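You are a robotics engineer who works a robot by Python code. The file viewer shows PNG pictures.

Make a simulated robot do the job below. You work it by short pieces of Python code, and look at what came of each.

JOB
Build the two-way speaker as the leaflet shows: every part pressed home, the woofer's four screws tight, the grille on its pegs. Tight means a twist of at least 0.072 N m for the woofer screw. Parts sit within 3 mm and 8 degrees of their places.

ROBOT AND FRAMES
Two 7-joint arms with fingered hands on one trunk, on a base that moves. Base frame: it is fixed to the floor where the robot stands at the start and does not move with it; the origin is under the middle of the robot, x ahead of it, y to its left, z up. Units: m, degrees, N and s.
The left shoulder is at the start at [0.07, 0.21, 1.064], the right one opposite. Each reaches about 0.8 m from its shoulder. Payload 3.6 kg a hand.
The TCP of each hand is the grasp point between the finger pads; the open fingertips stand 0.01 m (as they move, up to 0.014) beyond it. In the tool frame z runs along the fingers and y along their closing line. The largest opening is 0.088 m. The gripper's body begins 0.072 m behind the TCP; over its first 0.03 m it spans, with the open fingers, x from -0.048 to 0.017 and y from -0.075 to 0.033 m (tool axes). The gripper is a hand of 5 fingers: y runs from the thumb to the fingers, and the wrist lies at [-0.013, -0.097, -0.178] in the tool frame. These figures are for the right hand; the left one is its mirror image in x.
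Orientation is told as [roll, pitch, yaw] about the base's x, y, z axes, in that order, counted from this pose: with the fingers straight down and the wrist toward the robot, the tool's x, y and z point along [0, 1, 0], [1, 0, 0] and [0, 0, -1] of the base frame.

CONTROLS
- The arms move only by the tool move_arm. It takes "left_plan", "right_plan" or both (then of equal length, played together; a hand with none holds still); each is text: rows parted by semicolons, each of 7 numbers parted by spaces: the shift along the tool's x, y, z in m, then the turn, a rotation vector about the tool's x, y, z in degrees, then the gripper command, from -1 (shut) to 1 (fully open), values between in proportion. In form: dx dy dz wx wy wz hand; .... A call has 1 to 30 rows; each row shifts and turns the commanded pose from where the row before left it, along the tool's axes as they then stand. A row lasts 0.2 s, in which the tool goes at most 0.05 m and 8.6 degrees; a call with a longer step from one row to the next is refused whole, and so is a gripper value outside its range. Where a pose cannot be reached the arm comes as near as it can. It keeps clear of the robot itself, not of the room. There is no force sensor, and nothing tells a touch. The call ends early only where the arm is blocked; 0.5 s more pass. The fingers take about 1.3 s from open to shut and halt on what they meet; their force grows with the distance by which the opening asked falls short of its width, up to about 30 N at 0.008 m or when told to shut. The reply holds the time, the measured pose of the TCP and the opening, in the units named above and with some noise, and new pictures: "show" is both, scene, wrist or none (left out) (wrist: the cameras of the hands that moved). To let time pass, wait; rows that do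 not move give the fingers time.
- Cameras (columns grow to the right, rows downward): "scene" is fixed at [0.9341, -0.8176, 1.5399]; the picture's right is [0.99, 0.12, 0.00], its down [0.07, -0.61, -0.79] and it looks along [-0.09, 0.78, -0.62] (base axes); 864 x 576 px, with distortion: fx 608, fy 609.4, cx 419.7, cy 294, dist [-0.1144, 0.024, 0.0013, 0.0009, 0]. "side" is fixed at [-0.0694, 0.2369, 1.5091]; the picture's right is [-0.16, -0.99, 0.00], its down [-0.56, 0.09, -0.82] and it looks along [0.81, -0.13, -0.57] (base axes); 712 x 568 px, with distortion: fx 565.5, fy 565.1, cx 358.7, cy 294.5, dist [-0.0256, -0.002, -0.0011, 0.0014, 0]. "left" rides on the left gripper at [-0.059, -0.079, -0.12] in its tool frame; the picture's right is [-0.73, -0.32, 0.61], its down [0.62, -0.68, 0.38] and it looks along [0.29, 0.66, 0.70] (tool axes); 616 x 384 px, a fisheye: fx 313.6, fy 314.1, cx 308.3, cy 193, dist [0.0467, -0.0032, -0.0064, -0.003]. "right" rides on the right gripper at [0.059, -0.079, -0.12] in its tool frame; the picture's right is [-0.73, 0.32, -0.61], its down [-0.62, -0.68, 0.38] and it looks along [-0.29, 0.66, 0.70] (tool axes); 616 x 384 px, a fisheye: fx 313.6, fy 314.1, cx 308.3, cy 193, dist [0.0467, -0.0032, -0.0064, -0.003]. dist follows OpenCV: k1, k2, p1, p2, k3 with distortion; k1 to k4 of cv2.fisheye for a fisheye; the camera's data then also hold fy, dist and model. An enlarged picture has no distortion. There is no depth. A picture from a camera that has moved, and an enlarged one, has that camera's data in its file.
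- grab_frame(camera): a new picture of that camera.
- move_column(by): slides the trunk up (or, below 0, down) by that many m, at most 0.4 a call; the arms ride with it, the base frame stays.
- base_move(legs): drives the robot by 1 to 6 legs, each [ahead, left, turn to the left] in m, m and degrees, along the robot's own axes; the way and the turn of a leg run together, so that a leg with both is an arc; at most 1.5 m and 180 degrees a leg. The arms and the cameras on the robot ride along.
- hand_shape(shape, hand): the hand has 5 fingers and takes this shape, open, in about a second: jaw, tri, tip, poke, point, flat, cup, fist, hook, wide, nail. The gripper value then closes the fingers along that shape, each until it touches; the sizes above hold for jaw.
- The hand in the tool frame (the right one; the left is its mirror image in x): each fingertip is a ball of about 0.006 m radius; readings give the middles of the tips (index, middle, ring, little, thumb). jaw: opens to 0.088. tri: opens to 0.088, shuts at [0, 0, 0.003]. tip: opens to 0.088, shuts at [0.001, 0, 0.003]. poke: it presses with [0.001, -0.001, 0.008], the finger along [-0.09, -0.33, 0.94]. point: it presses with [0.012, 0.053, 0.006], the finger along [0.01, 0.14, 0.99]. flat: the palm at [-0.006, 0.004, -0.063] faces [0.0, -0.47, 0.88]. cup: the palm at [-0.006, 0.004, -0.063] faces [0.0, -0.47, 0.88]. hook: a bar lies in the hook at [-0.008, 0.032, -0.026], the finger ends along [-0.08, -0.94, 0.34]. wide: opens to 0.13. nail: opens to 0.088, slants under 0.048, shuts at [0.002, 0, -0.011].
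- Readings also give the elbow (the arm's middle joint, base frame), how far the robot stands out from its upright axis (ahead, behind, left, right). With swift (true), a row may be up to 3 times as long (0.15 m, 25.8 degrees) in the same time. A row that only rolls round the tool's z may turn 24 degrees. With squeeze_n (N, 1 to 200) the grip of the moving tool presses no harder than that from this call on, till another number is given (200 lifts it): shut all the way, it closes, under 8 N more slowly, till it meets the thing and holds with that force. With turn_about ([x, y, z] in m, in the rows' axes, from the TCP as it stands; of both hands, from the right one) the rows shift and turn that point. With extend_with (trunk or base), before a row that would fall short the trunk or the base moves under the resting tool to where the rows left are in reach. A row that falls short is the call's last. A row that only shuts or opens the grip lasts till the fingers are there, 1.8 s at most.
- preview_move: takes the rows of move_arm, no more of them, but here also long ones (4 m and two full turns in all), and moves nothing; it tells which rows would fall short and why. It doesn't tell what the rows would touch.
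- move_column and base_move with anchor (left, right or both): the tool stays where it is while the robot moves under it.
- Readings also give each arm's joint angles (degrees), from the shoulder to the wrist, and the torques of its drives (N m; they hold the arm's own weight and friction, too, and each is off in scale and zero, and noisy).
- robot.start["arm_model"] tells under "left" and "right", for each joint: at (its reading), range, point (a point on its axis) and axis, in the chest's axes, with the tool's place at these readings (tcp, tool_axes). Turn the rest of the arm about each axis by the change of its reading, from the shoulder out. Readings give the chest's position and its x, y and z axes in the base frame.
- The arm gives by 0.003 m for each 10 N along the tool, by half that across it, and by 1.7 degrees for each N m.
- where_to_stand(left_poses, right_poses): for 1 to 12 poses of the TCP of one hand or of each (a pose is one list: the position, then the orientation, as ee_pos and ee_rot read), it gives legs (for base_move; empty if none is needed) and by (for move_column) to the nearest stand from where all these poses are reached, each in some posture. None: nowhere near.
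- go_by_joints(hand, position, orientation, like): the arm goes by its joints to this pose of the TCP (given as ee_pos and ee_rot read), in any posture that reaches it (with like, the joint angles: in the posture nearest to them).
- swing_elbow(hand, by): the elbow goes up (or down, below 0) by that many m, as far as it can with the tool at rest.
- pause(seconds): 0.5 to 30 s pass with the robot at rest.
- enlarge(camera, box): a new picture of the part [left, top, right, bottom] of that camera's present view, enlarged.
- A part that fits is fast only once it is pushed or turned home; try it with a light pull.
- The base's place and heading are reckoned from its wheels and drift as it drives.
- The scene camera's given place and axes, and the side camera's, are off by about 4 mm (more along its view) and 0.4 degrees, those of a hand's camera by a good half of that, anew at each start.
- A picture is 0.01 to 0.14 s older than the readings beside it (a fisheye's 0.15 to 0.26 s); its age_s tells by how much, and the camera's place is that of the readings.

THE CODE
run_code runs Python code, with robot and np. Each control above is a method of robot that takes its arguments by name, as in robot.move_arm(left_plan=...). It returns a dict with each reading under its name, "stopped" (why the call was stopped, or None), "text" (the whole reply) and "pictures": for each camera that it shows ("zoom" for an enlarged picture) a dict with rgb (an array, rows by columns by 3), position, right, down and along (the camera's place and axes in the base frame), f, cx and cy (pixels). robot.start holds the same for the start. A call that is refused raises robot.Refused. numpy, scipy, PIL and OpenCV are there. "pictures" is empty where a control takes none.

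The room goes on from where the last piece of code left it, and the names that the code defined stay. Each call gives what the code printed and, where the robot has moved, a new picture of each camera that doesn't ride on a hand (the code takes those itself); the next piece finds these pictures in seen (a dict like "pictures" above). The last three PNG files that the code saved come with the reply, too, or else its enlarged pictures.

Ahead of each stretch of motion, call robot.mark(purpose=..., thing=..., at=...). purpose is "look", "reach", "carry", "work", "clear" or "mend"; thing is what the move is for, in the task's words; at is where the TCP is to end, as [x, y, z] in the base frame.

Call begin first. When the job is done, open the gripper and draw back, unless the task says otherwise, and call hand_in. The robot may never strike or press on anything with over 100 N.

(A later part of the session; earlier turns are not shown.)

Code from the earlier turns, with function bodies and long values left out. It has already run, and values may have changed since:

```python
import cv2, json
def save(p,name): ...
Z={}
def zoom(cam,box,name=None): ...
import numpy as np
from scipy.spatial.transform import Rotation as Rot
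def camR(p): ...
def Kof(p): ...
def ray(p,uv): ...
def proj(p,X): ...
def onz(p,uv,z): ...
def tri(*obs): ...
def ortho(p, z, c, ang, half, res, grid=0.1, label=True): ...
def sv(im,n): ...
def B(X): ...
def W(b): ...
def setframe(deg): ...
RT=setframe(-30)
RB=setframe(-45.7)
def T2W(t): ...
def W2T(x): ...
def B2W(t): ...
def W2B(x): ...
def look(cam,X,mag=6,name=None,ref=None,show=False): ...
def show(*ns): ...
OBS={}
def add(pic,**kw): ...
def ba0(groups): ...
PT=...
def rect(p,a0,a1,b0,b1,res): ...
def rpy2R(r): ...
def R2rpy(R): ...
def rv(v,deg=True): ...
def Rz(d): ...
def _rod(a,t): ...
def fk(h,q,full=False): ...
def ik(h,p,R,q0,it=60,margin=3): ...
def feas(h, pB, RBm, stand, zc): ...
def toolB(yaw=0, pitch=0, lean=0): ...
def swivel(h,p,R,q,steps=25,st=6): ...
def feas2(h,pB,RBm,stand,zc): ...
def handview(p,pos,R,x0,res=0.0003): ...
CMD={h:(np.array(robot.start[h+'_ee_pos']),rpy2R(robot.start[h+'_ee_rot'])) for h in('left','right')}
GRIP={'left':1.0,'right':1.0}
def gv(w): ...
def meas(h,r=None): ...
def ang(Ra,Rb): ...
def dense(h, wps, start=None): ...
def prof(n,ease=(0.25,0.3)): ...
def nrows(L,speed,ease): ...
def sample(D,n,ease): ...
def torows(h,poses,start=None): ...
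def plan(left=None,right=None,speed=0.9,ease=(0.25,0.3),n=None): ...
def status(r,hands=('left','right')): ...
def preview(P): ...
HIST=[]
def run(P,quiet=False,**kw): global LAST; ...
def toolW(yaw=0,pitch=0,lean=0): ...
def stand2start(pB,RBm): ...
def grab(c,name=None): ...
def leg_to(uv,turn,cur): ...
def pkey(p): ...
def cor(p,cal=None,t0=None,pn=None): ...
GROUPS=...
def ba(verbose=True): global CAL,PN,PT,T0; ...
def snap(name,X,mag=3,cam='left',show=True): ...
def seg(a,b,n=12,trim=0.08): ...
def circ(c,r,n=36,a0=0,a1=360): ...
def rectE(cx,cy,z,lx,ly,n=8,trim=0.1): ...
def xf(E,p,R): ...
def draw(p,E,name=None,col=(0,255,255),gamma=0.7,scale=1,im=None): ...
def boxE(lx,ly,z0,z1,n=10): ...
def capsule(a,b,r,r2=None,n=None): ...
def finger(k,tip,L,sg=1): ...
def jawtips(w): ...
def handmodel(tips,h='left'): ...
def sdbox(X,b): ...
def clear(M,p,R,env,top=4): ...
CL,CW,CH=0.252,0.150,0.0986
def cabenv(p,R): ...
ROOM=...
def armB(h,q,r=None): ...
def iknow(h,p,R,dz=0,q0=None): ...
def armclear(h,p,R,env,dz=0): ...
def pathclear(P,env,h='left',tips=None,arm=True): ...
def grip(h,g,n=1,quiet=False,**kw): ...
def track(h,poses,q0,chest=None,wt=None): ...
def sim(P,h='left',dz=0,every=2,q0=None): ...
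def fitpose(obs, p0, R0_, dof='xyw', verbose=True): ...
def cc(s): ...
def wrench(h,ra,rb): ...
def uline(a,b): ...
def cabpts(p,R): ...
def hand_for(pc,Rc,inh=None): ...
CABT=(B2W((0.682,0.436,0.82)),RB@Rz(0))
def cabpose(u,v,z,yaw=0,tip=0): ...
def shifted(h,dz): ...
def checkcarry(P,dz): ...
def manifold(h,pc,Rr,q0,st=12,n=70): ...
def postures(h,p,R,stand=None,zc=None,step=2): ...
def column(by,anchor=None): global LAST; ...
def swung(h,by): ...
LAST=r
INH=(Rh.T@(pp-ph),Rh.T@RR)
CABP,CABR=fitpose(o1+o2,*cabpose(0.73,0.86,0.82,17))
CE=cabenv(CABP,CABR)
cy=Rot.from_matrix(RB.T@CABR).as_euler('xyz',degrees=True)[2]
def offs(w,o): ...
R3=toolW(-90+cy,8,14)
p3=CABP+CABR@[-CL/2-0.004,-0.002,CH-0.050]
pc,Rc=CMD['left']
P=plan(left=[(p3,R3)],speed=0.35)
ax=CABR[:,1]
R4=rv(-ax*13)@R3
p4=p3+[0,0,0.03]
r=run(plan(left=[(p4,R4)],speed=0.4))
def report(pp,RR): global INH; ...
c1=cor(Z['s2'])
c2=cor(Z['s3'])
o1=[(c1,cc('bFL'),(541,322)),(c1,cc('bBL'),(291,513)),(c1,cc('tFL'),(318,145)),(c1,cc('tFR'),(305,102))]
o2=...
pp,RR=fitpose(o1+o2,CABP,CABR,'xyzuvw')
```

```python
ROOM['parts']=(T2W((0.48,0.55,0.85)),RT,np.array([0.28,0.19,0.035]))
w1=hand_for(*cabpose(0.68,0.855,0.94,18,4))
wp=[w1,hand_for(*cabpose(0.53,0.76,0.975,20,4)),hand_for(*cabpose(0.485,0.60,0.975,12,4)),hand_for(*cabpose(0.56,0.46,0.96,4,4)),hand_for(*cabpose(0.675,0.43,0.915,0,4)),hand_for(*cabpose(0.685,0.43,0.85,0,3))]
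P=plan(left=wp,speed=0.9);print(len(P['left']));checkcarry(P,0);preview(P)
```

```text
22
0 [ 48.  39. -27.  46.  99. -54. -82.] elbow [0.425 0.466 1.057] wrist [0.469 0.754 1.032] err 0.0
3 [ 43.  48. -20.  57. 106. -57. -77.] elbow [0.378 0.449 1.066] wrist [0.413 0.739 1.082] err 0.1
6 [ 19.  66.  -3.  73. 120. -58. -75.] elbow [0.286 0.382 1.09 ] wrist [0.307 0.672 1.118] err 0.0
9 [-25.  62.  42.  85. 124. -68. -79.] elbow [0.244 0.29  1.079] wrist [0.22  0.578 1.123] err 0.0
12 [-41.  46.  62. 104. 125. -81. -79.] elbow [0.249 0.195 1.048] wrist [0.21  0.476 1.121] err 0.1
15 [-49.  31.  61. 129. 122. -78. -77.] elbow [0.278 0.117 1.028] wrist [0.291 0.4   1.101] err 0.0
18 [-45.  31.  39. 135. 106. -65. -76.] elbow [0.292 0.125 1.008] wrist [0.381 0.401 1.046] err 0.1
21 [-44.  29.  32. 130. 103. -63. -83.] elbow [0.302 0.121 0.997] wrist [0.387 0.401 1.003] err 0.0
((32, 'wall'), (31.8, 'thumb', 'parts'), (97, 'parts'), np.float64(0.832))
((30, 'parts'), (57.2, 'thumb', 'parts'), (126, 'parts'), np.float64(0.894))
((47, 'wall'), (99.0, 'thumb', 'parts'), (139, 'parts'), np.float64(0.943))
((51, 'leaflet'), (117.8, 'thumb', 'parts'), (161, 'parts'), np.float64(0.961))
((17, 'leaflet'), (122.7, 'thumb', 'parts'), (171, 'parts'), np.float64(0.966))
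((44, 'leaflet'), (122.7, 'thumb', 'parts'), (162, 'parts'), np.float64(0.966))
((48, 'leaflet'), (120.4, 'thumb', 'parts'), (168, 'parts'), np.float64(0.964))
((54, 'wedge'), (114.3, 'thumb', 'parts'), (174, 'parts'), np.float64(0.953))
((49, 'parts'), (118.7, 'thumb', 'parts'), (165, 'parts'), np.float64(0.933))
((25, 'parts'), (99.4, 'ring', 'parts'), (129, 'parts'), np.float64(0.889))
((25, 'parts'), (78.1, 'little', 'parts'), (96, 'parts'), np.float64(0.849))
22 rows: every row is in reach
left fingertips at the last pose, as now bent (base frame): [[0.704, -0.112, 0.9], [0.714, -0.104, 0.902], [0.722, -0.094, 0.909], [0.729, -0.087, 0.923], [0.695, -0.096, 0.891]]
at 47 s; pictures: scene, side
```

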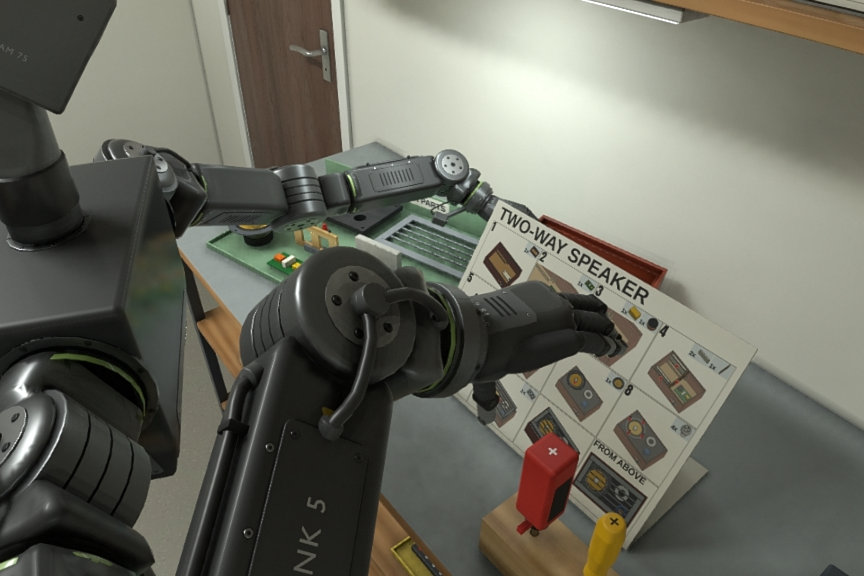

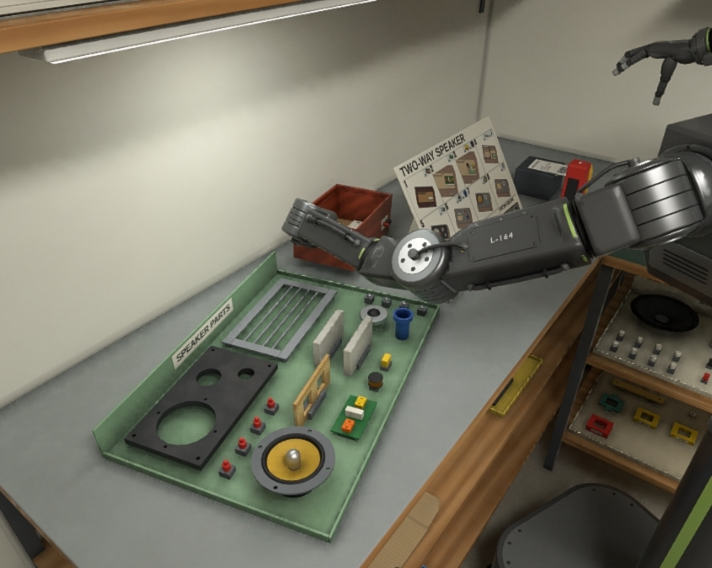

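```python
def route(tip=4): return [hand_for(*cabpose(0.51,0.78,0.972,14,tip)),hand_for(*cabpose(0.468,0.62,0.972,2,tip)),hand_for(*cabpose(0.55,0.465,0.955,-3,tip)),hand_for(*cabpose(0.675,0.428,0.915,0,tip)),hand_for(*cabpose(0.688,0.428,0.85,0,tip))]
w1=hand_for(*cabpose(0.69,0.855,0.93,16,3))
P=plan(left=[w1]+route(),speed=0.9);print(len(P['left']));checkcarry(P,0)
robot.mark(purpose='carry',thing='cabinet',at=list(hand_for(*CABT)[0]))
r=run(plan(left=[w1],speed=0.6));print(r['left_fingertips'],r['left_joint torques'])
snap('t1',w1[0],1.6);snap('t2',B2W((0.69,0.86,0.98)),4,'side')
```

```text
23
0 [ 48.  39. -27.  46.  99. -54. -82.] elbow [0.426 0.466 1.057] wrist [0.469 0.755 1.032] err 0.0
3 [ 46.  47. -21.  54. 106. -59. -79.] elbow [0.385 0.455 1.069] wrist [0.414 0.746 1.082] err 0.1
6 [ 38.  59. -12.  54. 116. -71. -84.] elbow [0.324 0.424 1.092] wrist [0.292 0.714 1.114] err 0.0
9 [  4.  72.  11.  60. 133. -79. -93.] elbow [0.26  0.357 1.113] wrist [0.192 0.642 1.12 ] err 0.0
12 [-55.  66.  58.  85. 145. -81. -99.] elbow [0.219 0.254 1.131] wrist [0.182 0.545 1.118] err 0.0
15 [-63.  47.  62. 116. 137. -73. -93.] elbow [0.228 0.154 1.105] wrist [0.256 0.446 1.101] err 0.0
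18 [-65.  46.  47. 137. 124. -48. -86.] elbow [0.232 0.143 1.101] wrist [0.369 0.4   1.069] err 0.0
21 [-59.  47.  29. 131. 119. -42. -94.] elbow [0.237 0.159 1.078] wrist [0.388 0.399 1.003] err 0.0
22 [-58.  47.  28. 130. 119. -42. -94.] elbow [0.238 0.16  1.076] wrist [0.388 0.399 0.998] err 0.0
((32, 'wall'), (32.0, 'thumb', 'parts'), (97, 'parts'), np.float64(0.831))
((33, 'parts'), (57.4, 'thumb', 'parts'), (126, 'parts'), np.float64(0.893))
((49, 'wall'), (94.6, 'thumb', 'parts'), (143, 'parts'), np.float64(0.938))
((68, 'leaflet'), (113.4, 'thumb', 'parts'), (159, 'parts'), np.float64(0.957))
((40, 'leaflet'), (119.7, 'thumb', 'parts'), (174, 'parts'), np.float64(0.963))
((65, 'leaflet'), (119.7, 'thumb', 'parts'), (185, 'parts'), np.float64(0.963))
((58, 'leaflet'), (117.6, 'thumb', 'parts'), (183, 'parts'), np.float64(0.961))
((57, 'leaflet'), (107.9, 'thumb', 'parts'), (173, 'parts'), np.float64(0.951))
((52, 'parts'), (108.2, 'thumb', 'parts'), (161, 'parts'), np.float64(0.937))
((36, 'parts'), (113.6, 'thumb', 'parts'), (149, 'parts'), np.float64(0.912))
((27, 'parts'), (87.0, 'ring', 'parts'), (105, 'parts'), np.float64(0.861))
((27, 'parts'), (76.8, 'little', 'parts'), (89, 'parts'), np.float64(0.841))
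left B [0.5658 0.8198 0.9758] err mm [-2.4  2.2  0.1] rot err [0.01 0.51 0.25] w 0.0122 q [45.2, 47.3, -19.9, 55.1, 104.8, -60.0, -77.9] elbow [0.38 0.45 1.07]
t 48.0 chest z 1.2023 stopped None
[[-0.0044, 0.0126, 0.0022], [0.0088, 0.0151, 0.0016], [0.0242, 0.018, -0.0004], [0.0354, 0.0272, -0.0112], [0.0011, -0.01, 0.003]] [19.16, 7.12, 7.65, 6.84, 3.17, 1.48, 0.21]
at 48 s; pictures: scene, side, t1.png, t2.png
```

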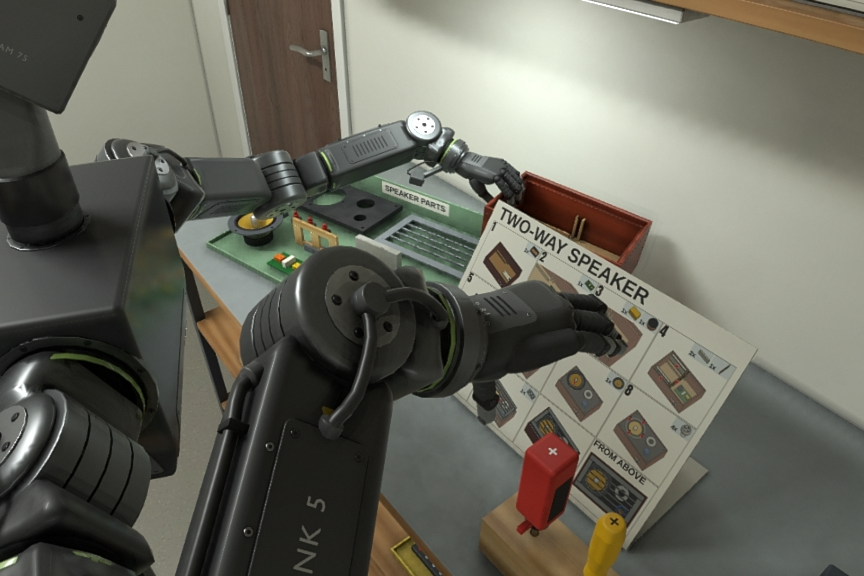

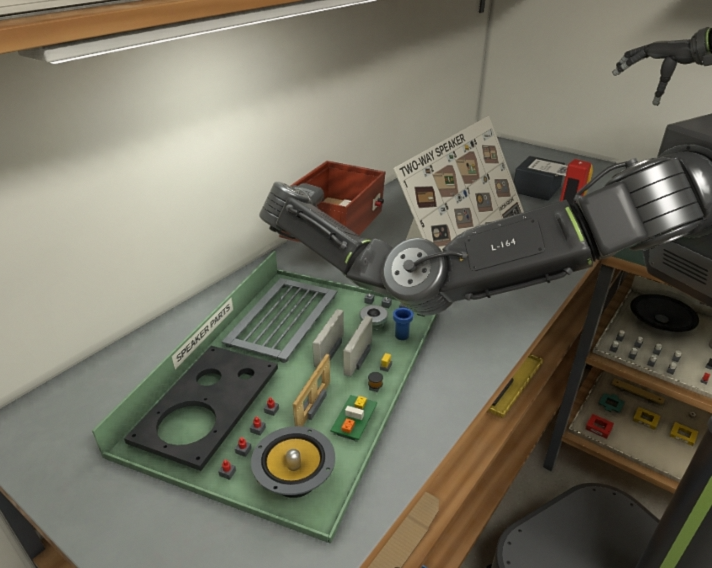

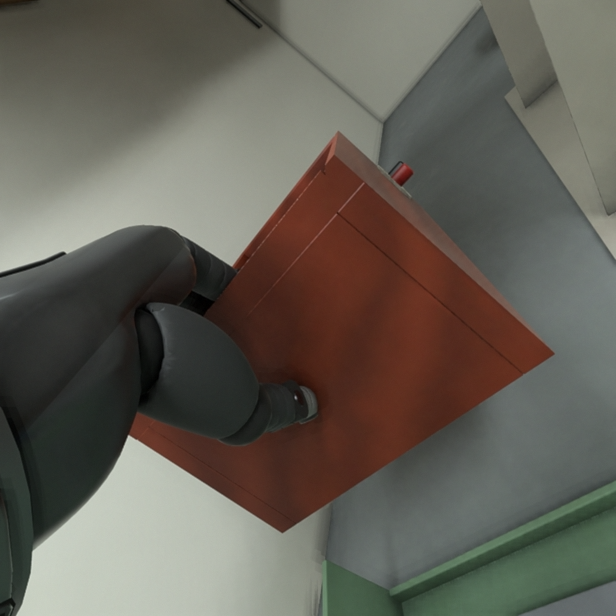

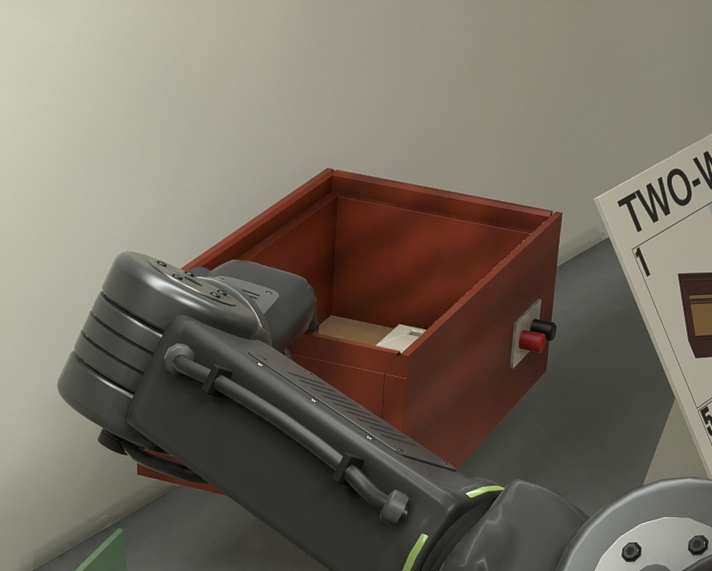

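```python
c1=cor(Z['t1']);c2=cor(Z['t2']);sc=cor(dict(seen['scene'],cam='scene'))
o1=[(c1,cc('bFL'),(554,353)),(c1,cc('bBL'),(282,533)),(c1,cc('tFL'),(334,154)),(c1,cc('tFR'),(338,130))]
o2=[(c2,cc('bBL'),(137,473)),(c2,cc('tFL'),(407,358)),(c2,cc('tBR'),(330,168)),(c2,cc('tFR'),(563,212)),(c2,cc('bFR'),(547,370)),(sc,cc('tBR'),(652,221)),(sc,cc('tBL'),(526,171))]
ph,Rh=meas('left');pp,RR=fitpose(o1+o2,ph+Rh@INH[0],Rh@INH[1],'xyzuvw');report(pp,RR)
def route(tip=4): return [hand_for(*cabpose(0.515,0.78,0.985,18,tip)),hand_for(*cabpose(0.47,0.62,0.985,10,tip)),hand_for(*cabpose(0.555,0.465,0.965,2,tip)),hand_for(*cabpose(0.678,0.428,0.92,0,tip)),hand_for(*cabpose(0.69,0.428,0.855,0,tip))]
P=plan(left=route(),speed=0.9,ease=(0.22,0.3));print(len(P['left']));checkcarry(P,0);preview(P)
```

```text
B [0.6772 0.8574 0.91  ] rot [ 2.4368  4.8193 16.087 ] res [ 2.1  1.  -0.9  2.4 -0.1  1.4  1.6  1.3  1.6 -1.6  1.9 -4.  -0.9 -0.2  0.4 -0.5  1.  -2.6  2.9  1.5  1.   0.2]
corner z [np.float64(0.9174), np.float64(0.9238), np.float64(0.8962), np.float64(0.9026)] TCP in cabinet [-0.1226 -0.0029  0.0559] rel pitch 33.26216277520664
[array([-0.1103, -0.0065,  0.0604]), array([-0.1102,  0.0065,  0.0641]), array([-0.1108,  0.0213,  0.0694]), array([-0.1103,  0.0306,  0.0849]), array([-0.1295, -0.0016,  0.0481])]
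[(-6.0, 'index', 'leftrim'), (-3.0, 'index', 'left'), (-3.0, 'thumb', 'left'), (-2.8, 'ring', 'left'), (-2.3, 'little', 'left'), (-2.2, 'middle', 'left'), (0.7, 'middle', 'leftrim'), (0.9, 'little', 'leftrim')]
20
0 [ 45.  47. -19.  55. 106. -61. -79.] elbow [0.38  0.452 1.069] wrist [0.404 0.744 1.085] err 0.0
3 [ 36.  57.  -9.  56. 117. -67. -81.] elbow [0.33  0.424 1.08 ] wrist [0.307 0.714 1.105] err 0.0
6 [ -2.  67.  21.  67. 132. -72. -84.] elbow [0.261 0.344 1.09 ] wrist [0.204 0.63  1.115] err 0.0
9 [-40.  57.  56.  87. 138. -81. -86.] elbow [0.234 0.242 1.081] wrist [0.173 0.527 1.114] err 0.0
12 [-51.  40.  62. 115. 135. -79. -83.] elbow [0.253 0.145 1.053] wrist [0.239 0.435 1.097] err 0.2
15 [-51.  35.  46. 134. 123. -63. -79.] elbow [0.27  0.123 1.036] wrist [0.354 0.402 1.063] err 0.0
18 [-47.  32.  31. 128. 115. -59. -88.] elbow [0.287 0.125 1.013] wrist [0.38  0.402 0.991] err 0.1
19 [-47.  32.  30. 127. 115. -59. -89.] elbow [0.288 0.125 1.011] wrist [0.38  0.402 0.985] err 0.0
((35, 'parts'), (79.8, 'thumb', 'parts'), (135, 'parts'), np.float64(0.903))
((46, 'wall'), (100.4, 'thumb', 'parts'), (142, 'parts'), np.float64(0.938))
((67, 'leaflet'), (126.7, 'thumb', 'parts'), (154, 'parts'), np.float64(0.97))
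((38, 'leaflet'), (132.4, 'thumb', 'parts'), (163, 'parts'), np.float64(0.976))
((65, 'leaflet'), (132.4, 'thumb', 'parts'), (160, 'parts'), np.float64(0.976))
((52, 'leaflet'), (127.9, 'thumb', 'parts'), (165, 'parts'), np.float64(0.972))
((56, 'wedge'), (116.8, 'thumb', 'parts'), (161, 'parts'), np.float64(0.958))
((54, 'parts'), (121.2, 'thumb', 'parts'), (150, 'parts'), np.float64(0.939))
((30, 'parts'), (108.4, 'thumb', 'parts'), (117, 'parts'), np.float64(0.896))
((28, 'parts'), (75.3, 'wrist', 'parts'), (80, 'parts'), np.float64(0.852))
20 rows: every row is in reach
left fingertips at the last pose, as now bent (base frame): [[0.705, -0.118, 0.907], [0.715, -0.108, 0.91], [0.724, -0.097, 0.916], [0.731, -0.09, 0.931], [0.696, -0.101, 0.893]]
at 48 s; pictures: scene, side
```

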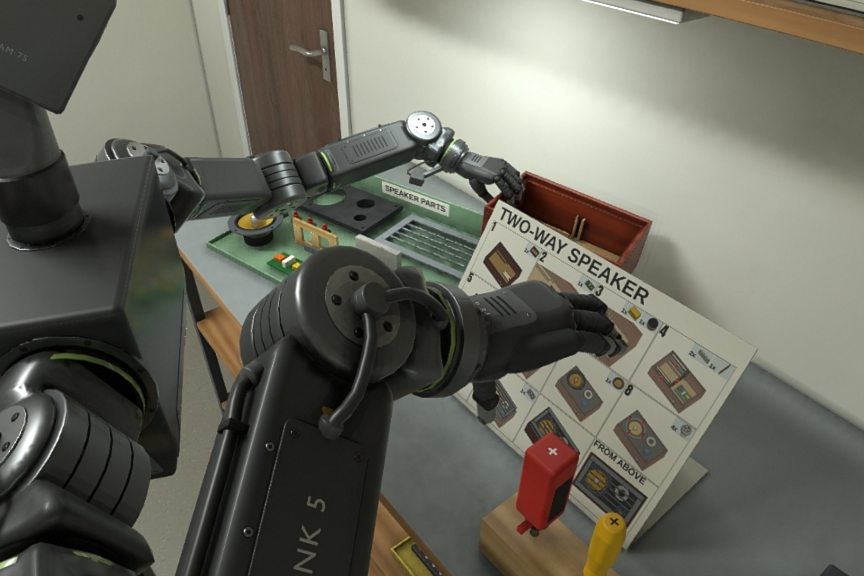

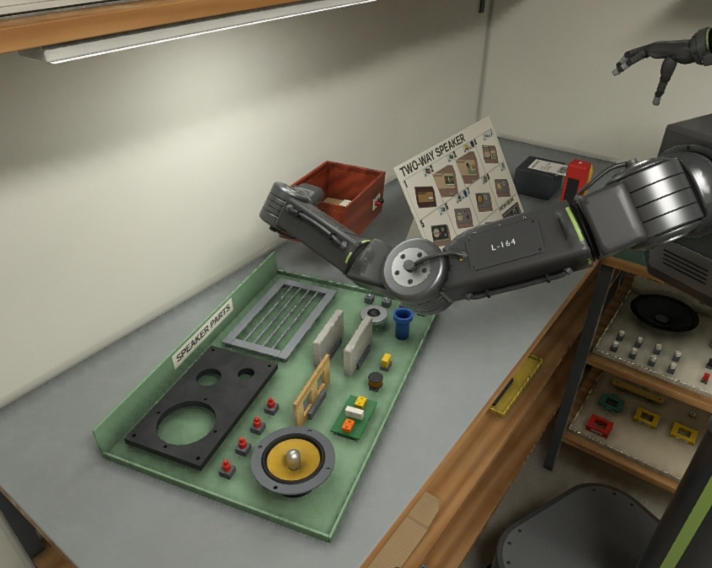

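```python
robot.mark(purpose='carry',thing='cabinet',at=list(hand_for(*CABT)[0]))
r=run(P);print(r['left_fingertips'],r['left_joint torques'])
snap('u1',CMD['left'][0],1.6);snap('u2',B2W((0.69,0.43,0.88)),3.5,'side')
```

```text
left B [0.5633 0.4268 0.9014] err mm [-0.5  1.7 -0.8] rot err [ 0.75  0.48 -0.07] w 0.0136 q [-46.3, 31.4, 30.5, 127.2, 114.2, -59.6, -88.8] elbow [0.29 0.12 1.01]
t 52.9 chest z 1.1995 stopped None
[[-0.0058, 0.0182, 0.0033], [0.0078, 0.017, 0.0029], [0.0232, 0.0184, 0.0005], [0.0353, 0.0264, -0.0111], [-0.0004, -0.0098, 0.0023]] [0.95, 4.38, 3.64, 8.01, 3.59, 0.64, 0.19]
at 53 s; pictures: scene, side, u1.png, u2.png
```

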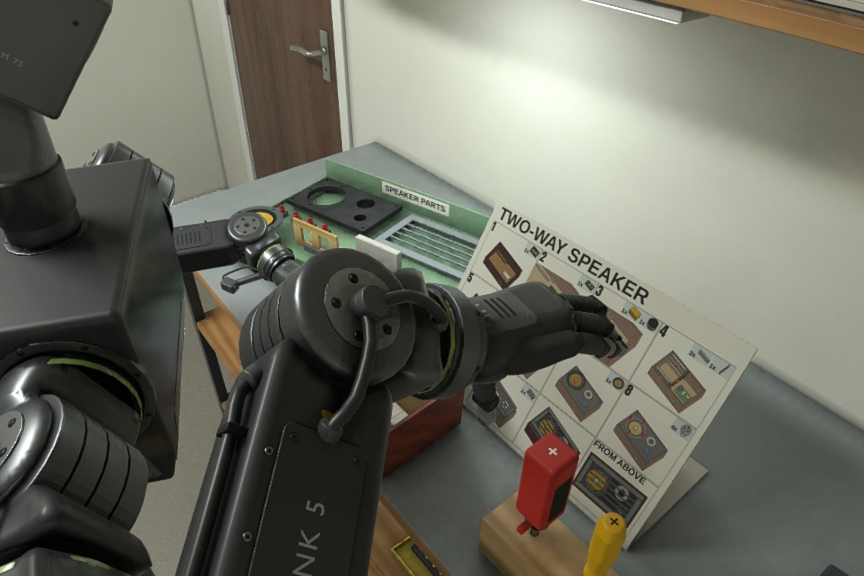

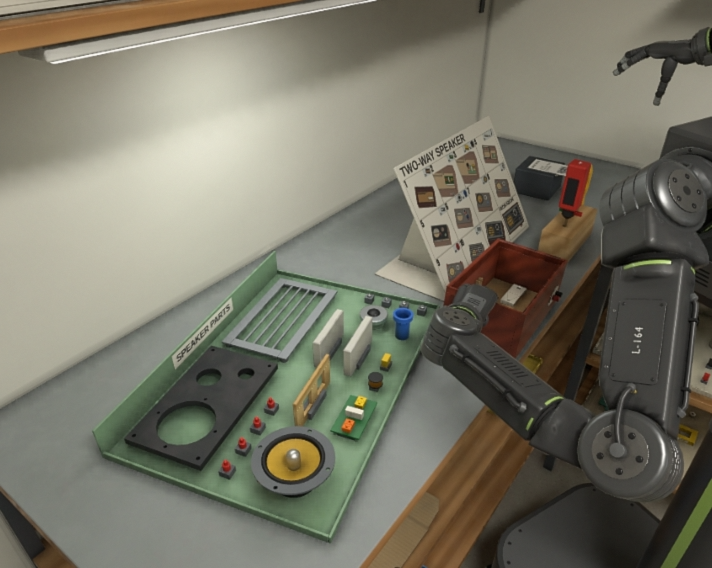

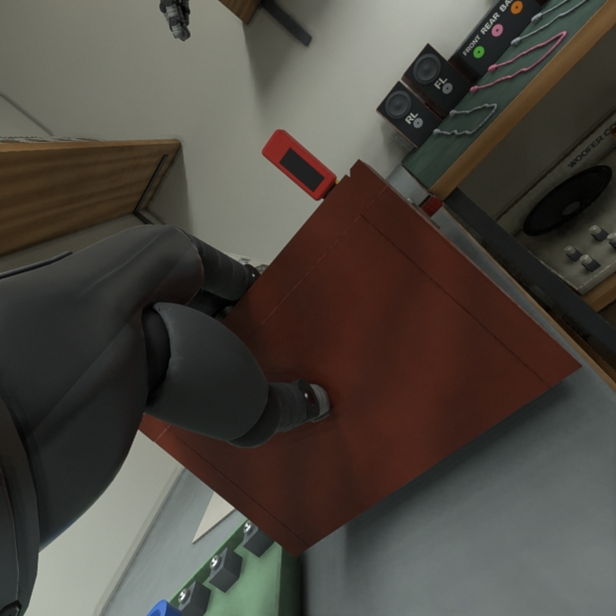

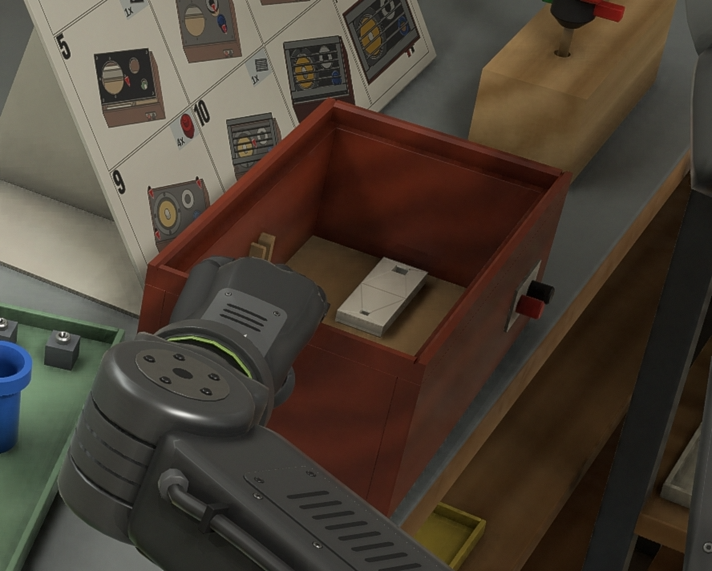

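```python
c1=cor(Z['u1']);c2=cor(Z['u2'])
o1=[(c1,cc('bFL'),(582,365)),(c1,cc('bBL'),(297,556)),(c1,cc('tFL'),(358,160))]
o2=[(c2,cc('tBL'),(148,265)),(c2,cc('tFL'),(425,364)),(c2,cc('tBR'),(331,98)),(c2,cc('tFR'),(570,175)),(c2,cc('bFL'),(390,517))]
ph,Rh=meas('left');pp,RR=fitpose(o1+o2,ph+Rh@INH[0],Rh@INH[1],'xyzuvw');report(pp,RR)
```

```text
B [0.6831 0.4336 0.8309] rot [0.5759 4.2606 2.5857] res [ 1.1 -0.7 -0.1  3.1  0.3  2.3  1.5 -4.2  1.5 -5.6 -0.9  0.6  3.5 -4.  -2.9  1.8]
corner z [np.float64(0.8395), np.float64(0.841), np.float64(0.8208), np.float64(0.8223)] TCP in cabinet [-0.1248 -0.0008  0.0614] rel pitch 41.06790536781894
[array([-0.1084, -0.0061,  0.0702]), array([-0.1109,  0.0073,  0.0714]), array([-0.113 ,  0.0221,  0.076 ]), array([-0.1157,  0.0321,  0.0914]), array([-0.1307, -0.0007,  0.0532])]
[(-5.0, 'ring', 'left'), (-4.0, 'index', 'leftrim'), (-3.8, 'index', 'left'), (-3.6, 'middle', 'left'), (-2.5, 'little', 'leftrim'), (-1.8, 'thumb', 'left'), (-1.7, 'ring', 'leftrim'), (-1.5, 'middle', 'leftrim')]
at 53 s; pictures: none, as the robot has not moved
```

```python
pc,Rc=CMD['left'];pd=pc+B2W((0,0.005,-0.0215));Rd=Rz(-2)@Rc
P=plan(left=[(pd,Rd)],n=4);P['left'].append((pd,Rd,gv(0.06)))
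r=run(P);print(r['left_fingertips'])
robot.mark(purpose='clear',thing='cabinet',at=list(pd+B2W((-0.03,0,0.08))))
Cp,Cr=cabpose(0.688,0.436,0.82,1)
P=plan(left=[(pd+B2W((-0.008,0,0.045)),toolW(-88,30,10)),(B2W((0.50,0.44,0.99)),toolW(-70,22,5))],speed=0.8)
print(pathclear(P,cabenv(Cp,Cr)));sim(P)
```

```text
left B [0.5646 0.4315 0.881 ] err mm [0.7 1.4 0.3] rot err [-0.12  0.16  0.36] w 0.0615 q [-42.2, 30.8, 27.1, 121.7, 113.7, -62.8, -91.4] elbow [0.3  0.14 0.99]
t 56.3 chest z 1.2016 stopped None
[[-0.0047, 0.036, 0.0035], [0.0092, 0.0355, 0.0042], [0.0227, 0.0371, 0.0], [0.0357, 0.0375, -0.0107], [0.0005, -0.0371, 0.0026]]
((12.1, 'index', 'leftrim'), 0)
0 [-45.  33.  30. 127. 111. -61. -86.] elbow [0.288 0.133 1.007] wrist [0.383 0.41  0.996] err 0.1
2 [-53.  38.  47. 139. 107. -58. -63.] elbow [0.26  0.129 1.047] wrist [0.372 0.397 1.086] err 0.0
4 [-57.  36.  58. 141. 106. -59. -53.] elbow [0.257 0.114 1.062] wrist [0.354 0.384 1.119] err 0.0
at 56 s; pictures: scene, side
```

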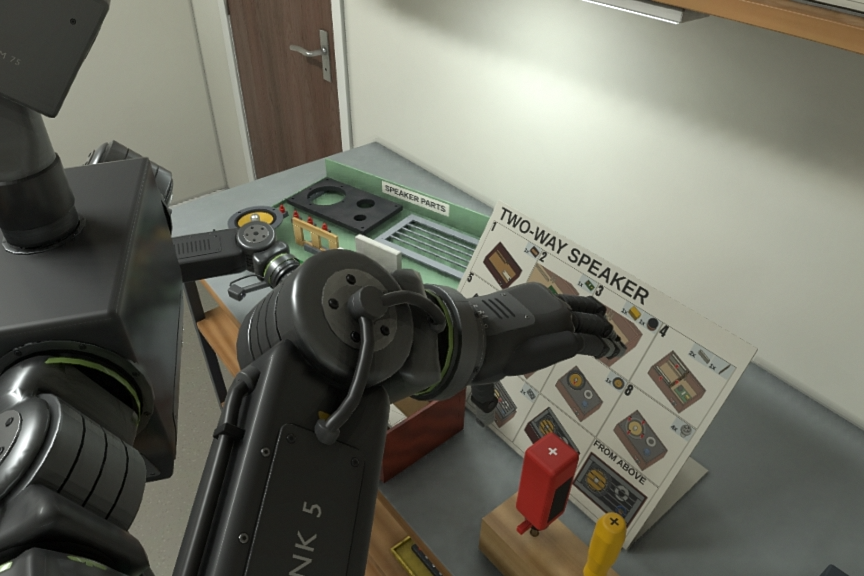

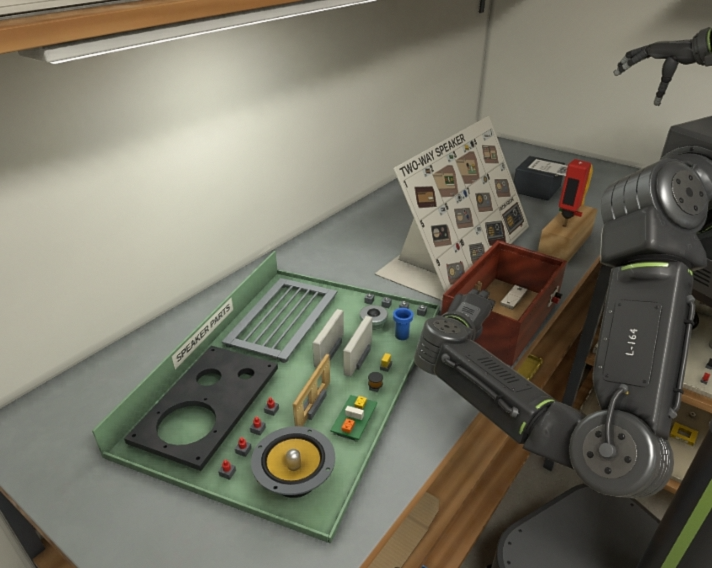

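```python
robot.mark(purpose='clear',thing='cabinet',at=list(CMD['left'][0]+[0,0,0.18]))
r=column(0.18)
def shape(s,h='left'):
    global LAST
    r=robot.hand_shape(shape=s,hand=h);LAST=r;HIST.append(r);GRIP[h]=gv(r[h+'_width']) if r[h+'_width']<0.085 else 1.0
    print(s,r[h+'_width'],r[h+'_fingertips'],r['time_s']);return r
snap('v1',B2W((0.69,0.43,0.87)),4,'side');snap('v2',B2W((0.69,0.43,0.87)),1.8);save(Z['v2_full'],'v2f.png')
```

```text
left B [0.5644 0.4319 1.0596] err mm [ 0.6  1.8 -1.1] rot err [-0.12  0.16  0.36] w 0.0615 q [-42.4, 31.1, 27.3, 122.0, 113.9, -62.5, -91.1] elbow [0.3  0.13 1.17]
right B [1.0376 0.3619 1.3974] err mm [-0.2  1.3 -0.3] rot err [ 0.1  -0.01 -0.3 ] w 0.0878 q [118.7, 80.6, -82.3, 143.3, 73.1, -68.1, 55.6] elbow [ 1.2  -0.02  1.42]
t 59.1 chest z 1.3785 stopped None
at 59 s; pictures: scene, side, v1.png, v2.png, v2f.png
```

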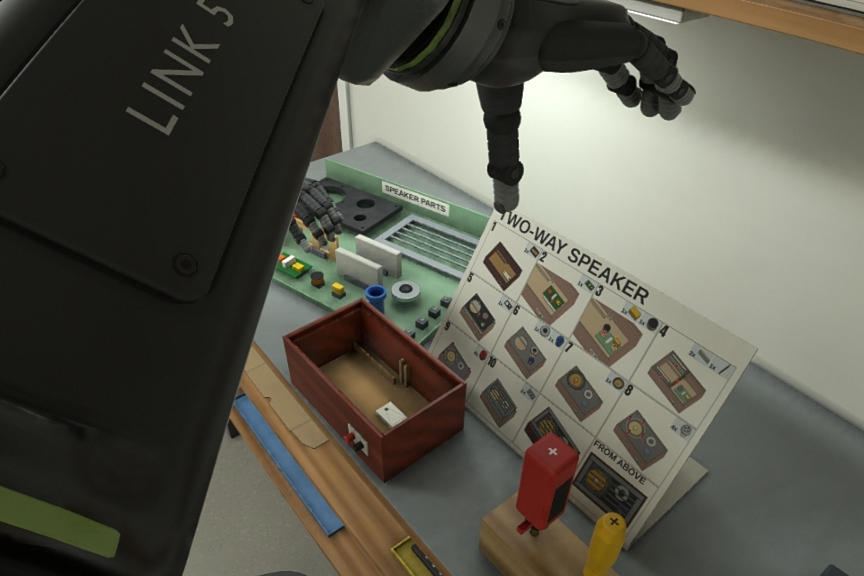

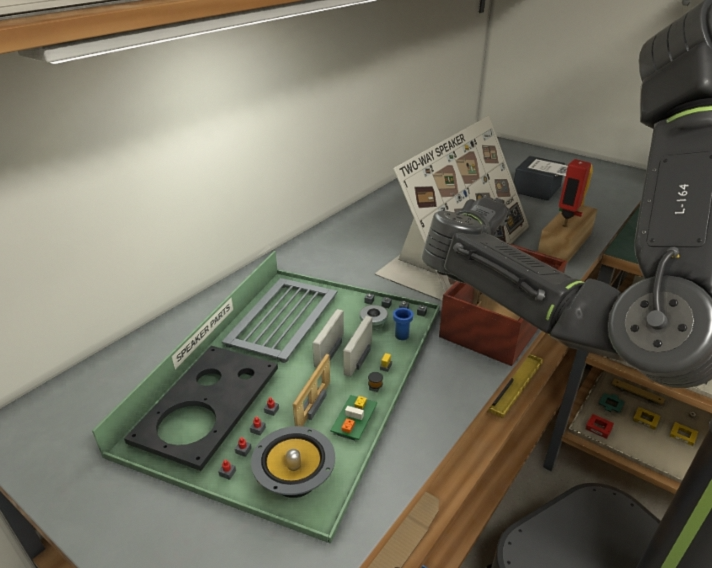

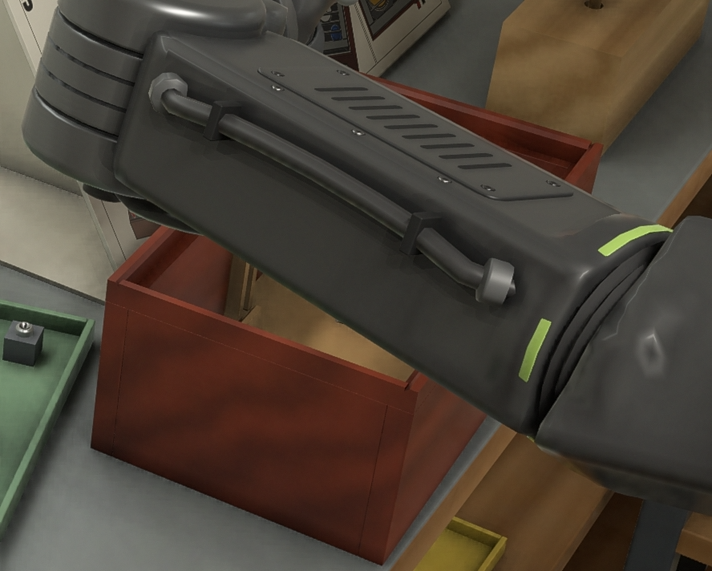

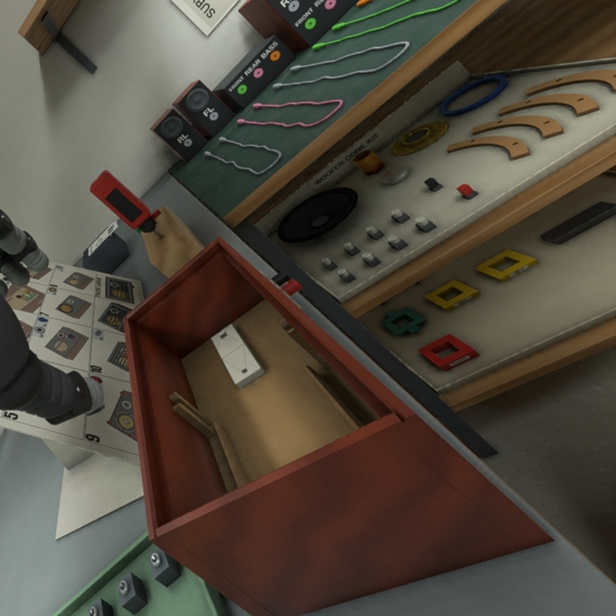

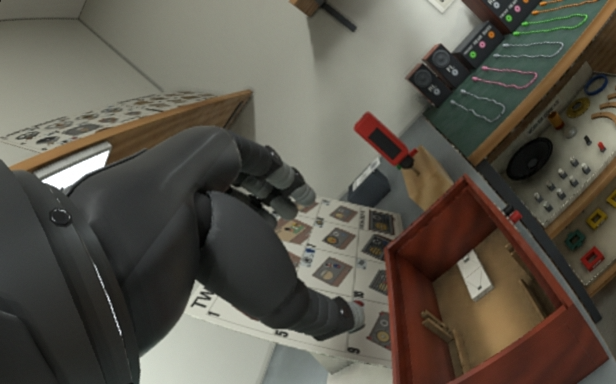

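```python
snap('w1',B2W((0.66,0.45,0.86)),6,'scene');snap('w2',B2W((0.72,0.44,0.84)),5);snap('w3',B2W((0.69,0.44,0.86)),5,'right')
snap('w4',B2W((0.69,0.43,0.87)),3.2,'scene',show=False);snap('w5',B2W((0.64,0.44,0.84)),4,show=False)
```

```text
at 59 s; pictures: w1.png, w2.png, w3.png
```

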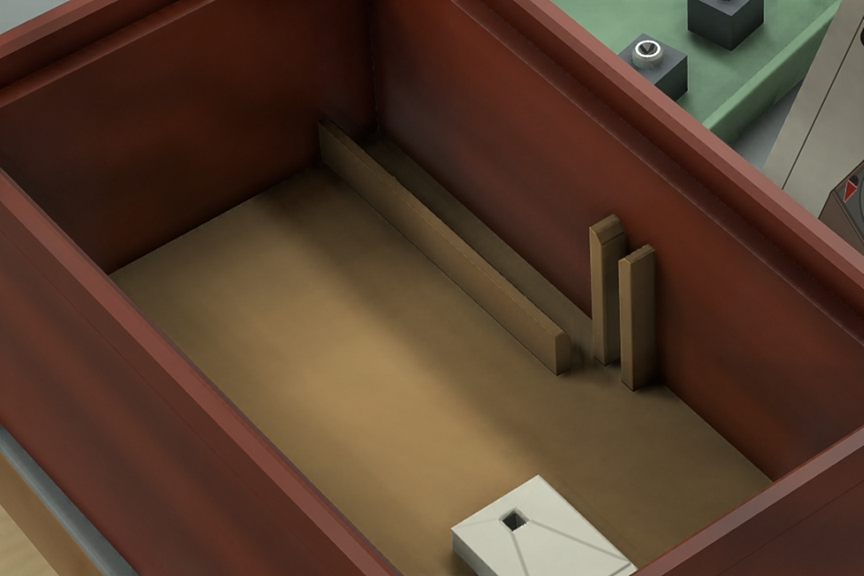

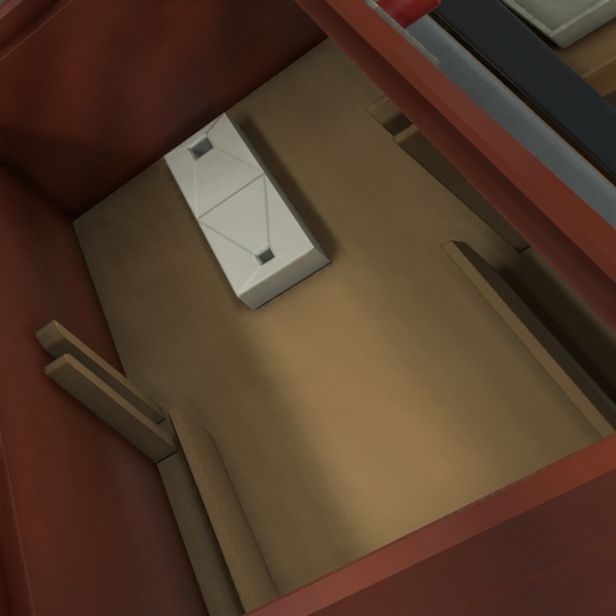

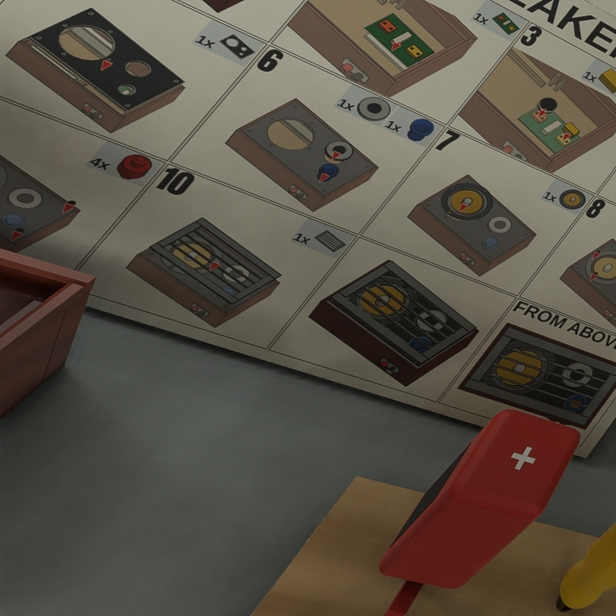

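```python
show('w4','w5')
def bright(n,g=0.55,box=None,scale=2,out=None):
    im=Z[n]['rgb'];
    if box: im=im[box[1]:box[3],box[0]:box[2]]
    im=cv2.resize(im,None,fx=scale,fy=scale,interpolation=cv2.INTER_CUBIC);sv(np.clip(255*(im/255.)**g,0,255).astype(np.uint8),(out or n+'_b')+'.png')
bright('w1',box=(500,190,700,410),scale=4)
```

```text
at 59 s; pictures: w4.png, w5.png, w1_b.png
```

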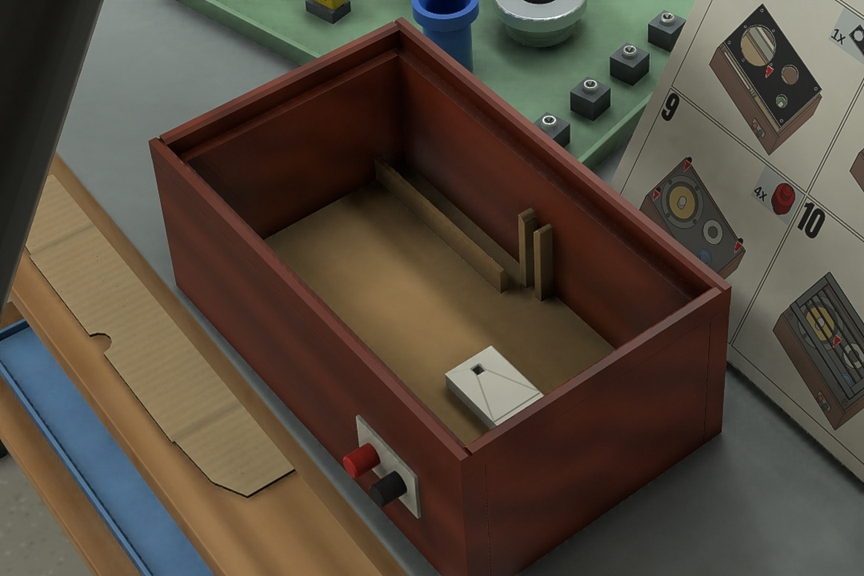

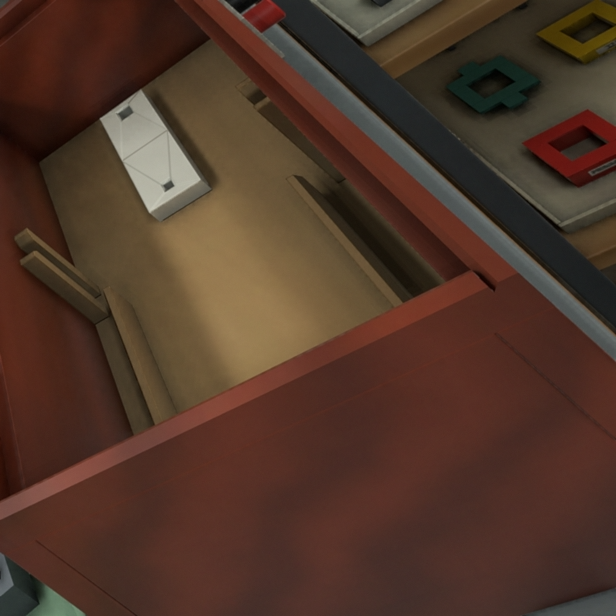

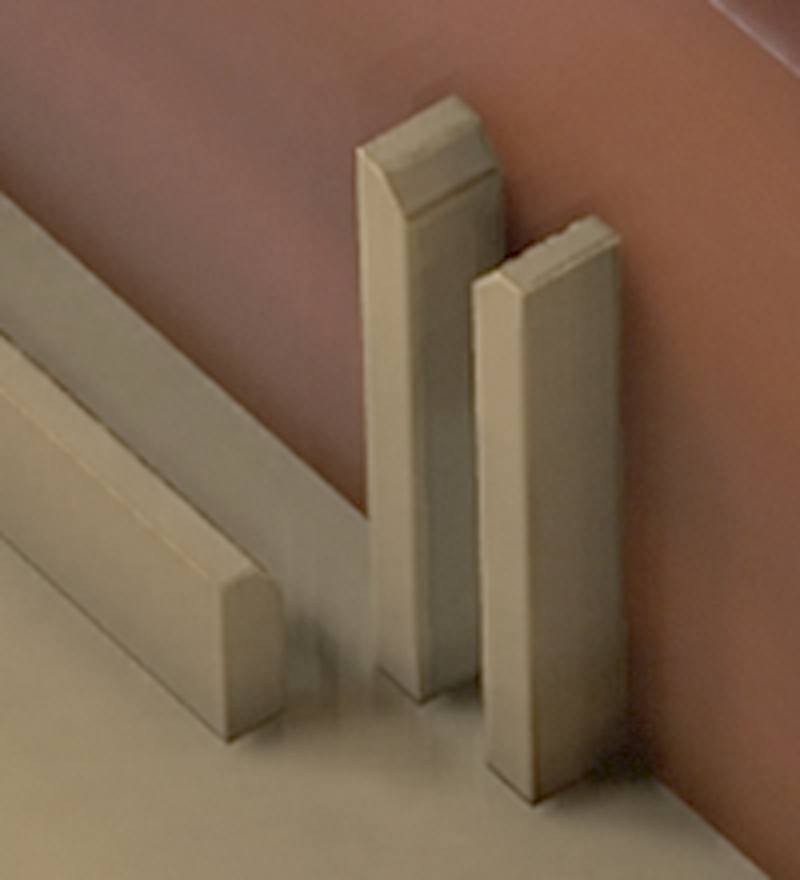

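```python
add('w4',KtFL=(149,141),KtBL=(399,17),KtBR=(731,287),KtFR=(464,461),KbFL=(176,285),KbBR=(721,432),s1=(551,121),s2=(591,85),s3=(630,50),s4=(667,17))
add('v1',KtBL=(108,278),KtFL=(418,393),KbBL=(91,447),KbFL=(384,564),KtFR=(603,145),s1=(25,326))
add('v2',KtFL=(414,414),KtBL=(151,542),KtBR=(124,319),KtFR=(219,238),KbFL=(554,540),lf=(56,538),s1=(157,560),s2=(125,583))
add('w5',KtFL=(517,273))
add('w1',SFL=(451,529),SBL=(538,475),SHL=(514,519),gLb=(591+0,0)) 
OBS.pop('gLb')
add('w2',SBL=(238,297),SFL=(316,247),SFR=(225,114),SBR=(163,157),SHL=(264,256),SHR=(200,148))
add('w3',KtBR=(96,279),dtop=(523,458))
GROUPS+=[['KtFL','KtBL','KtBR','KtFR'],['KbFL','cbFL'],['SFL','SBL']]
ba()
K={k:PT[k] for k in PT if k[0] in'KS'}
for k in K: print(k,W2B(K[k]))
c=np.mean([K[k] for k in('KtFL','KtBL','KtBR','KtFR')],0);ex=K['KtBR']-K['KtBL']+K['KtFR']-K['KtFL'];ey=K['KtBL']-K['KtFL']+K['KtBR']-K['KtFR']
a1=np.degrees(np.arctan2(ex[1],ex[0]));a2=np.degrees(np.arctan2(ey[1],ey[0]))-90
print(np.linalg.norm(ex)/2,np.linalg.norm(ey)/2,a1+45.7,a2+45.7,c[2],K['KbFL'][2])
CABR=Rz((a1*3+a2)/4);CABP=np.array([c[0],c[1],K['KbFL'][2]])
def W2C(X): return (np.array(X)-CABP)@CABR
def C2W(x): return CABP+np.array(x,float)@CABR.T
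for k in('SFL','SBL','SHL'): print(k,W2C(K[k]))
zs=(K['SFL'][2]+K['SBL'][2])/2
c1=cor(Z['w1']);c2=cor(Z['w2'])
for k,uv in(('SFR',(225,114)),('SBR',(163,157))): print(k,W2C(onz(c2,uv,zs)))
print('SHR',W2C(onz(c2,(200,148),K['SHL'][2])))
for z in(0.008,0.010,0.012):
    print(z,'floorBL',W2C(onz(c1,(378,132),CABP[2]+z)),'floorBR',W2C(onz(c2,(74,220),CABP[2]+z)),'rail',W2C(onz(c1,(557,375),CABP[2]+z)),W2C(onz(c1,(571,368),CABP[2]+z)),W2C(onz(c1,(320,163),CABP[2]+z)))
    print('   guides',[W2C(onz(c1,(500+u/4-0.4,190+v/4-0.4),CABP[2]+z))[:2] for u,v in[(378,668),(422,703),(488,765),(535,803)]])
```

```text
rms 0.7330766138329347 max 5.143519274547771
scene [ 1.2632 -1.0685  3.2786] [0.0842 0.0487 0.1482]
side [-2.2162  0.6728 -1.3681] [ 0.1717 -0.0639 -0.1743]
left [-0.6361  0.5078  0.3064] [ 0.0158 -0.1221 -0.0359]
right [0.8578 0.6344 1.0402] [ 0.1002 -0.336  -0.0894]
T0 [1.7258 0.825 ] -0.26898010150831425
left [-0.2319  0.0585  0.8263] [ 0.0063 -0.02    0.008 ]
left [-0.0884  0.3249 -0.3924] [-0.0261 -0.0847  0.0192]
left [ 0.1559 -0.0479 -0.9286] [-0.0504  0.0196 -0.0252]
left [ 0.101  -0.2809  0.479 ] [ 0.0836  0.0349 -0.0153]
right [ 0.0383  0.3276 -0.0862] [-0.0339 -0.0855 -0.0986]
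right [-0.0495 -0.0155 -0.0266] [-0.0084 -0.0076 -0.029 ]
right [0.3958 0.0086 0.3717] [ 0.0349  0.1572 -0.0092]
right [-0.2826 -0.2496 -0.1349] [ 0.0432 -0.1336  0.1108]
  outlier t_board_right bBR 3.4
  outlier s_screws_left port 4.0
  outlier s_screws_left tw 5.1
  outlier v2 s2 3.9
KtFL [0.5651 0.3566 0.9194]
KtBL [0.5592 0.5056 0.9195]
KtBR [0.8099 0.5135 0.9193]
KtFR [0.8152 0.365  0.9193]
KbFL [0.5649 0.3562 0.8203]
SFL [0.7138 0.4217 0.8397]
SBL [0.7127 0.4498 0.8397]
SHL [0.7211 0.4363 0.8399]
0.25054917960322715 0.14886115402510397 1.8623910645215602 2.1534244224918453 0.9193738047721975 0.8203309910671235
SFL [ 0.026  -0.0143  0.0194]
SBL [0.0258 0.0137 0.0193]
SHL [0.0337 0.     0.0196]
SFR [ 0.1016 -0.0142  0.0193]
SBR [0.1025 0.014  0.0193]
SHR [0.0938 0.0001 0.0196]
0.008 floorBL [-0.1155  0.0645  0.008 ] floorBR [0.1189 0.0637 0.008 ] rail [-0.0071  0.0452  0.008 ] [-0.0067  0.0496  0.008 ] [-0.1156  0.0442  0.008 ]
   guides [array([-0.006,  0.057]), array([-0.0016,  0.0572]), array([0.0057, 0.0571]), array([0.0104, 0.0573])]
0.01 floorBL [-0.1136  0.0633  0.01  ] floorBR [0.1161 0.0627 0.01  ] rail [-0.0056  0.044   0.01  ] [-0.0052  0.0485  0.01  ] [-0.1137  0.043   0.01  ]
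   guides [array([-0.0045,  0.0558]), array([-0.0001,  0.0561]), array([0.0072, 0.0559]), array([0.0118, 0.0561])]
0.012 floorBL [-0.1118  0.0621  0.012 ] floorBR [0.1133 0.0617 0.012 ] rail [-0.004   0.0429  0.012 ] [-0.0036  0.0473  0.012 ] [-0.1119  0.0419  0.012 ]
   guides [array([-0.0029,  0.0547]), array([0.0015, 0.0549]), array([0.0087, 0.0548]), array([0.0133, 0.055 ])]
at 59 s; pictures: none, as the robot has not moved
```

```python
CL,CW,CH=0.2503,0.149,0.099
BOARD=np.mean([PT[k] for k in('bFL','bFR','bBL','bBR')],0);RES=np.mean([PT[k] for k in('rFL','rFR','rBL','rBR')],0)
print(W2B(BOARD),W2B(RES),W2T(PT['bFR']-PT['bFL']),W2T(PT['bBR']-PT['bBL']),W2T(PT['rBL']-PT['rFL']),W2T(PT['rBR']-PT['rFR']))
robot.mark(purpose='reach',thing='crossover board',at=list(RES))
r=shape('tip')
ph,Rh=meas('left')
snap('x1',ph-0.04*Rh[:,2],5,'scene');snap('x2',ph,2)
M=handmodel(LAST['left_fingertips']);draw(cor(Z['x1']),np.vstack([M[k][:,:3] for k in('index','middle','ring','little','thumb')])@Rh.T+ph,'x1o',gamma=0.5)
```

```text
[0.2867 0.5057 0.8337] [0.2865 0.5056 0.8471] [ 0.0838 -0.0009  0.0002] [ 0.0844 -0.0006  0.0001] [0.0004 0.0278 0.0001] [0.0005 0.0278 0.0001]
tip 0.0841 [[-0.0003, 0.0462, 0.0031], [0.0068, -0.0027, -0.0381], [0.0213, -0.007, -0.0419], [0.0294, -0.0077, -0.0468], [-0.0002, -0.0513, 0.0008]] 60.0
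at 60 s; pictures: scene, side, x1.png, x2.png, x1o.png
```

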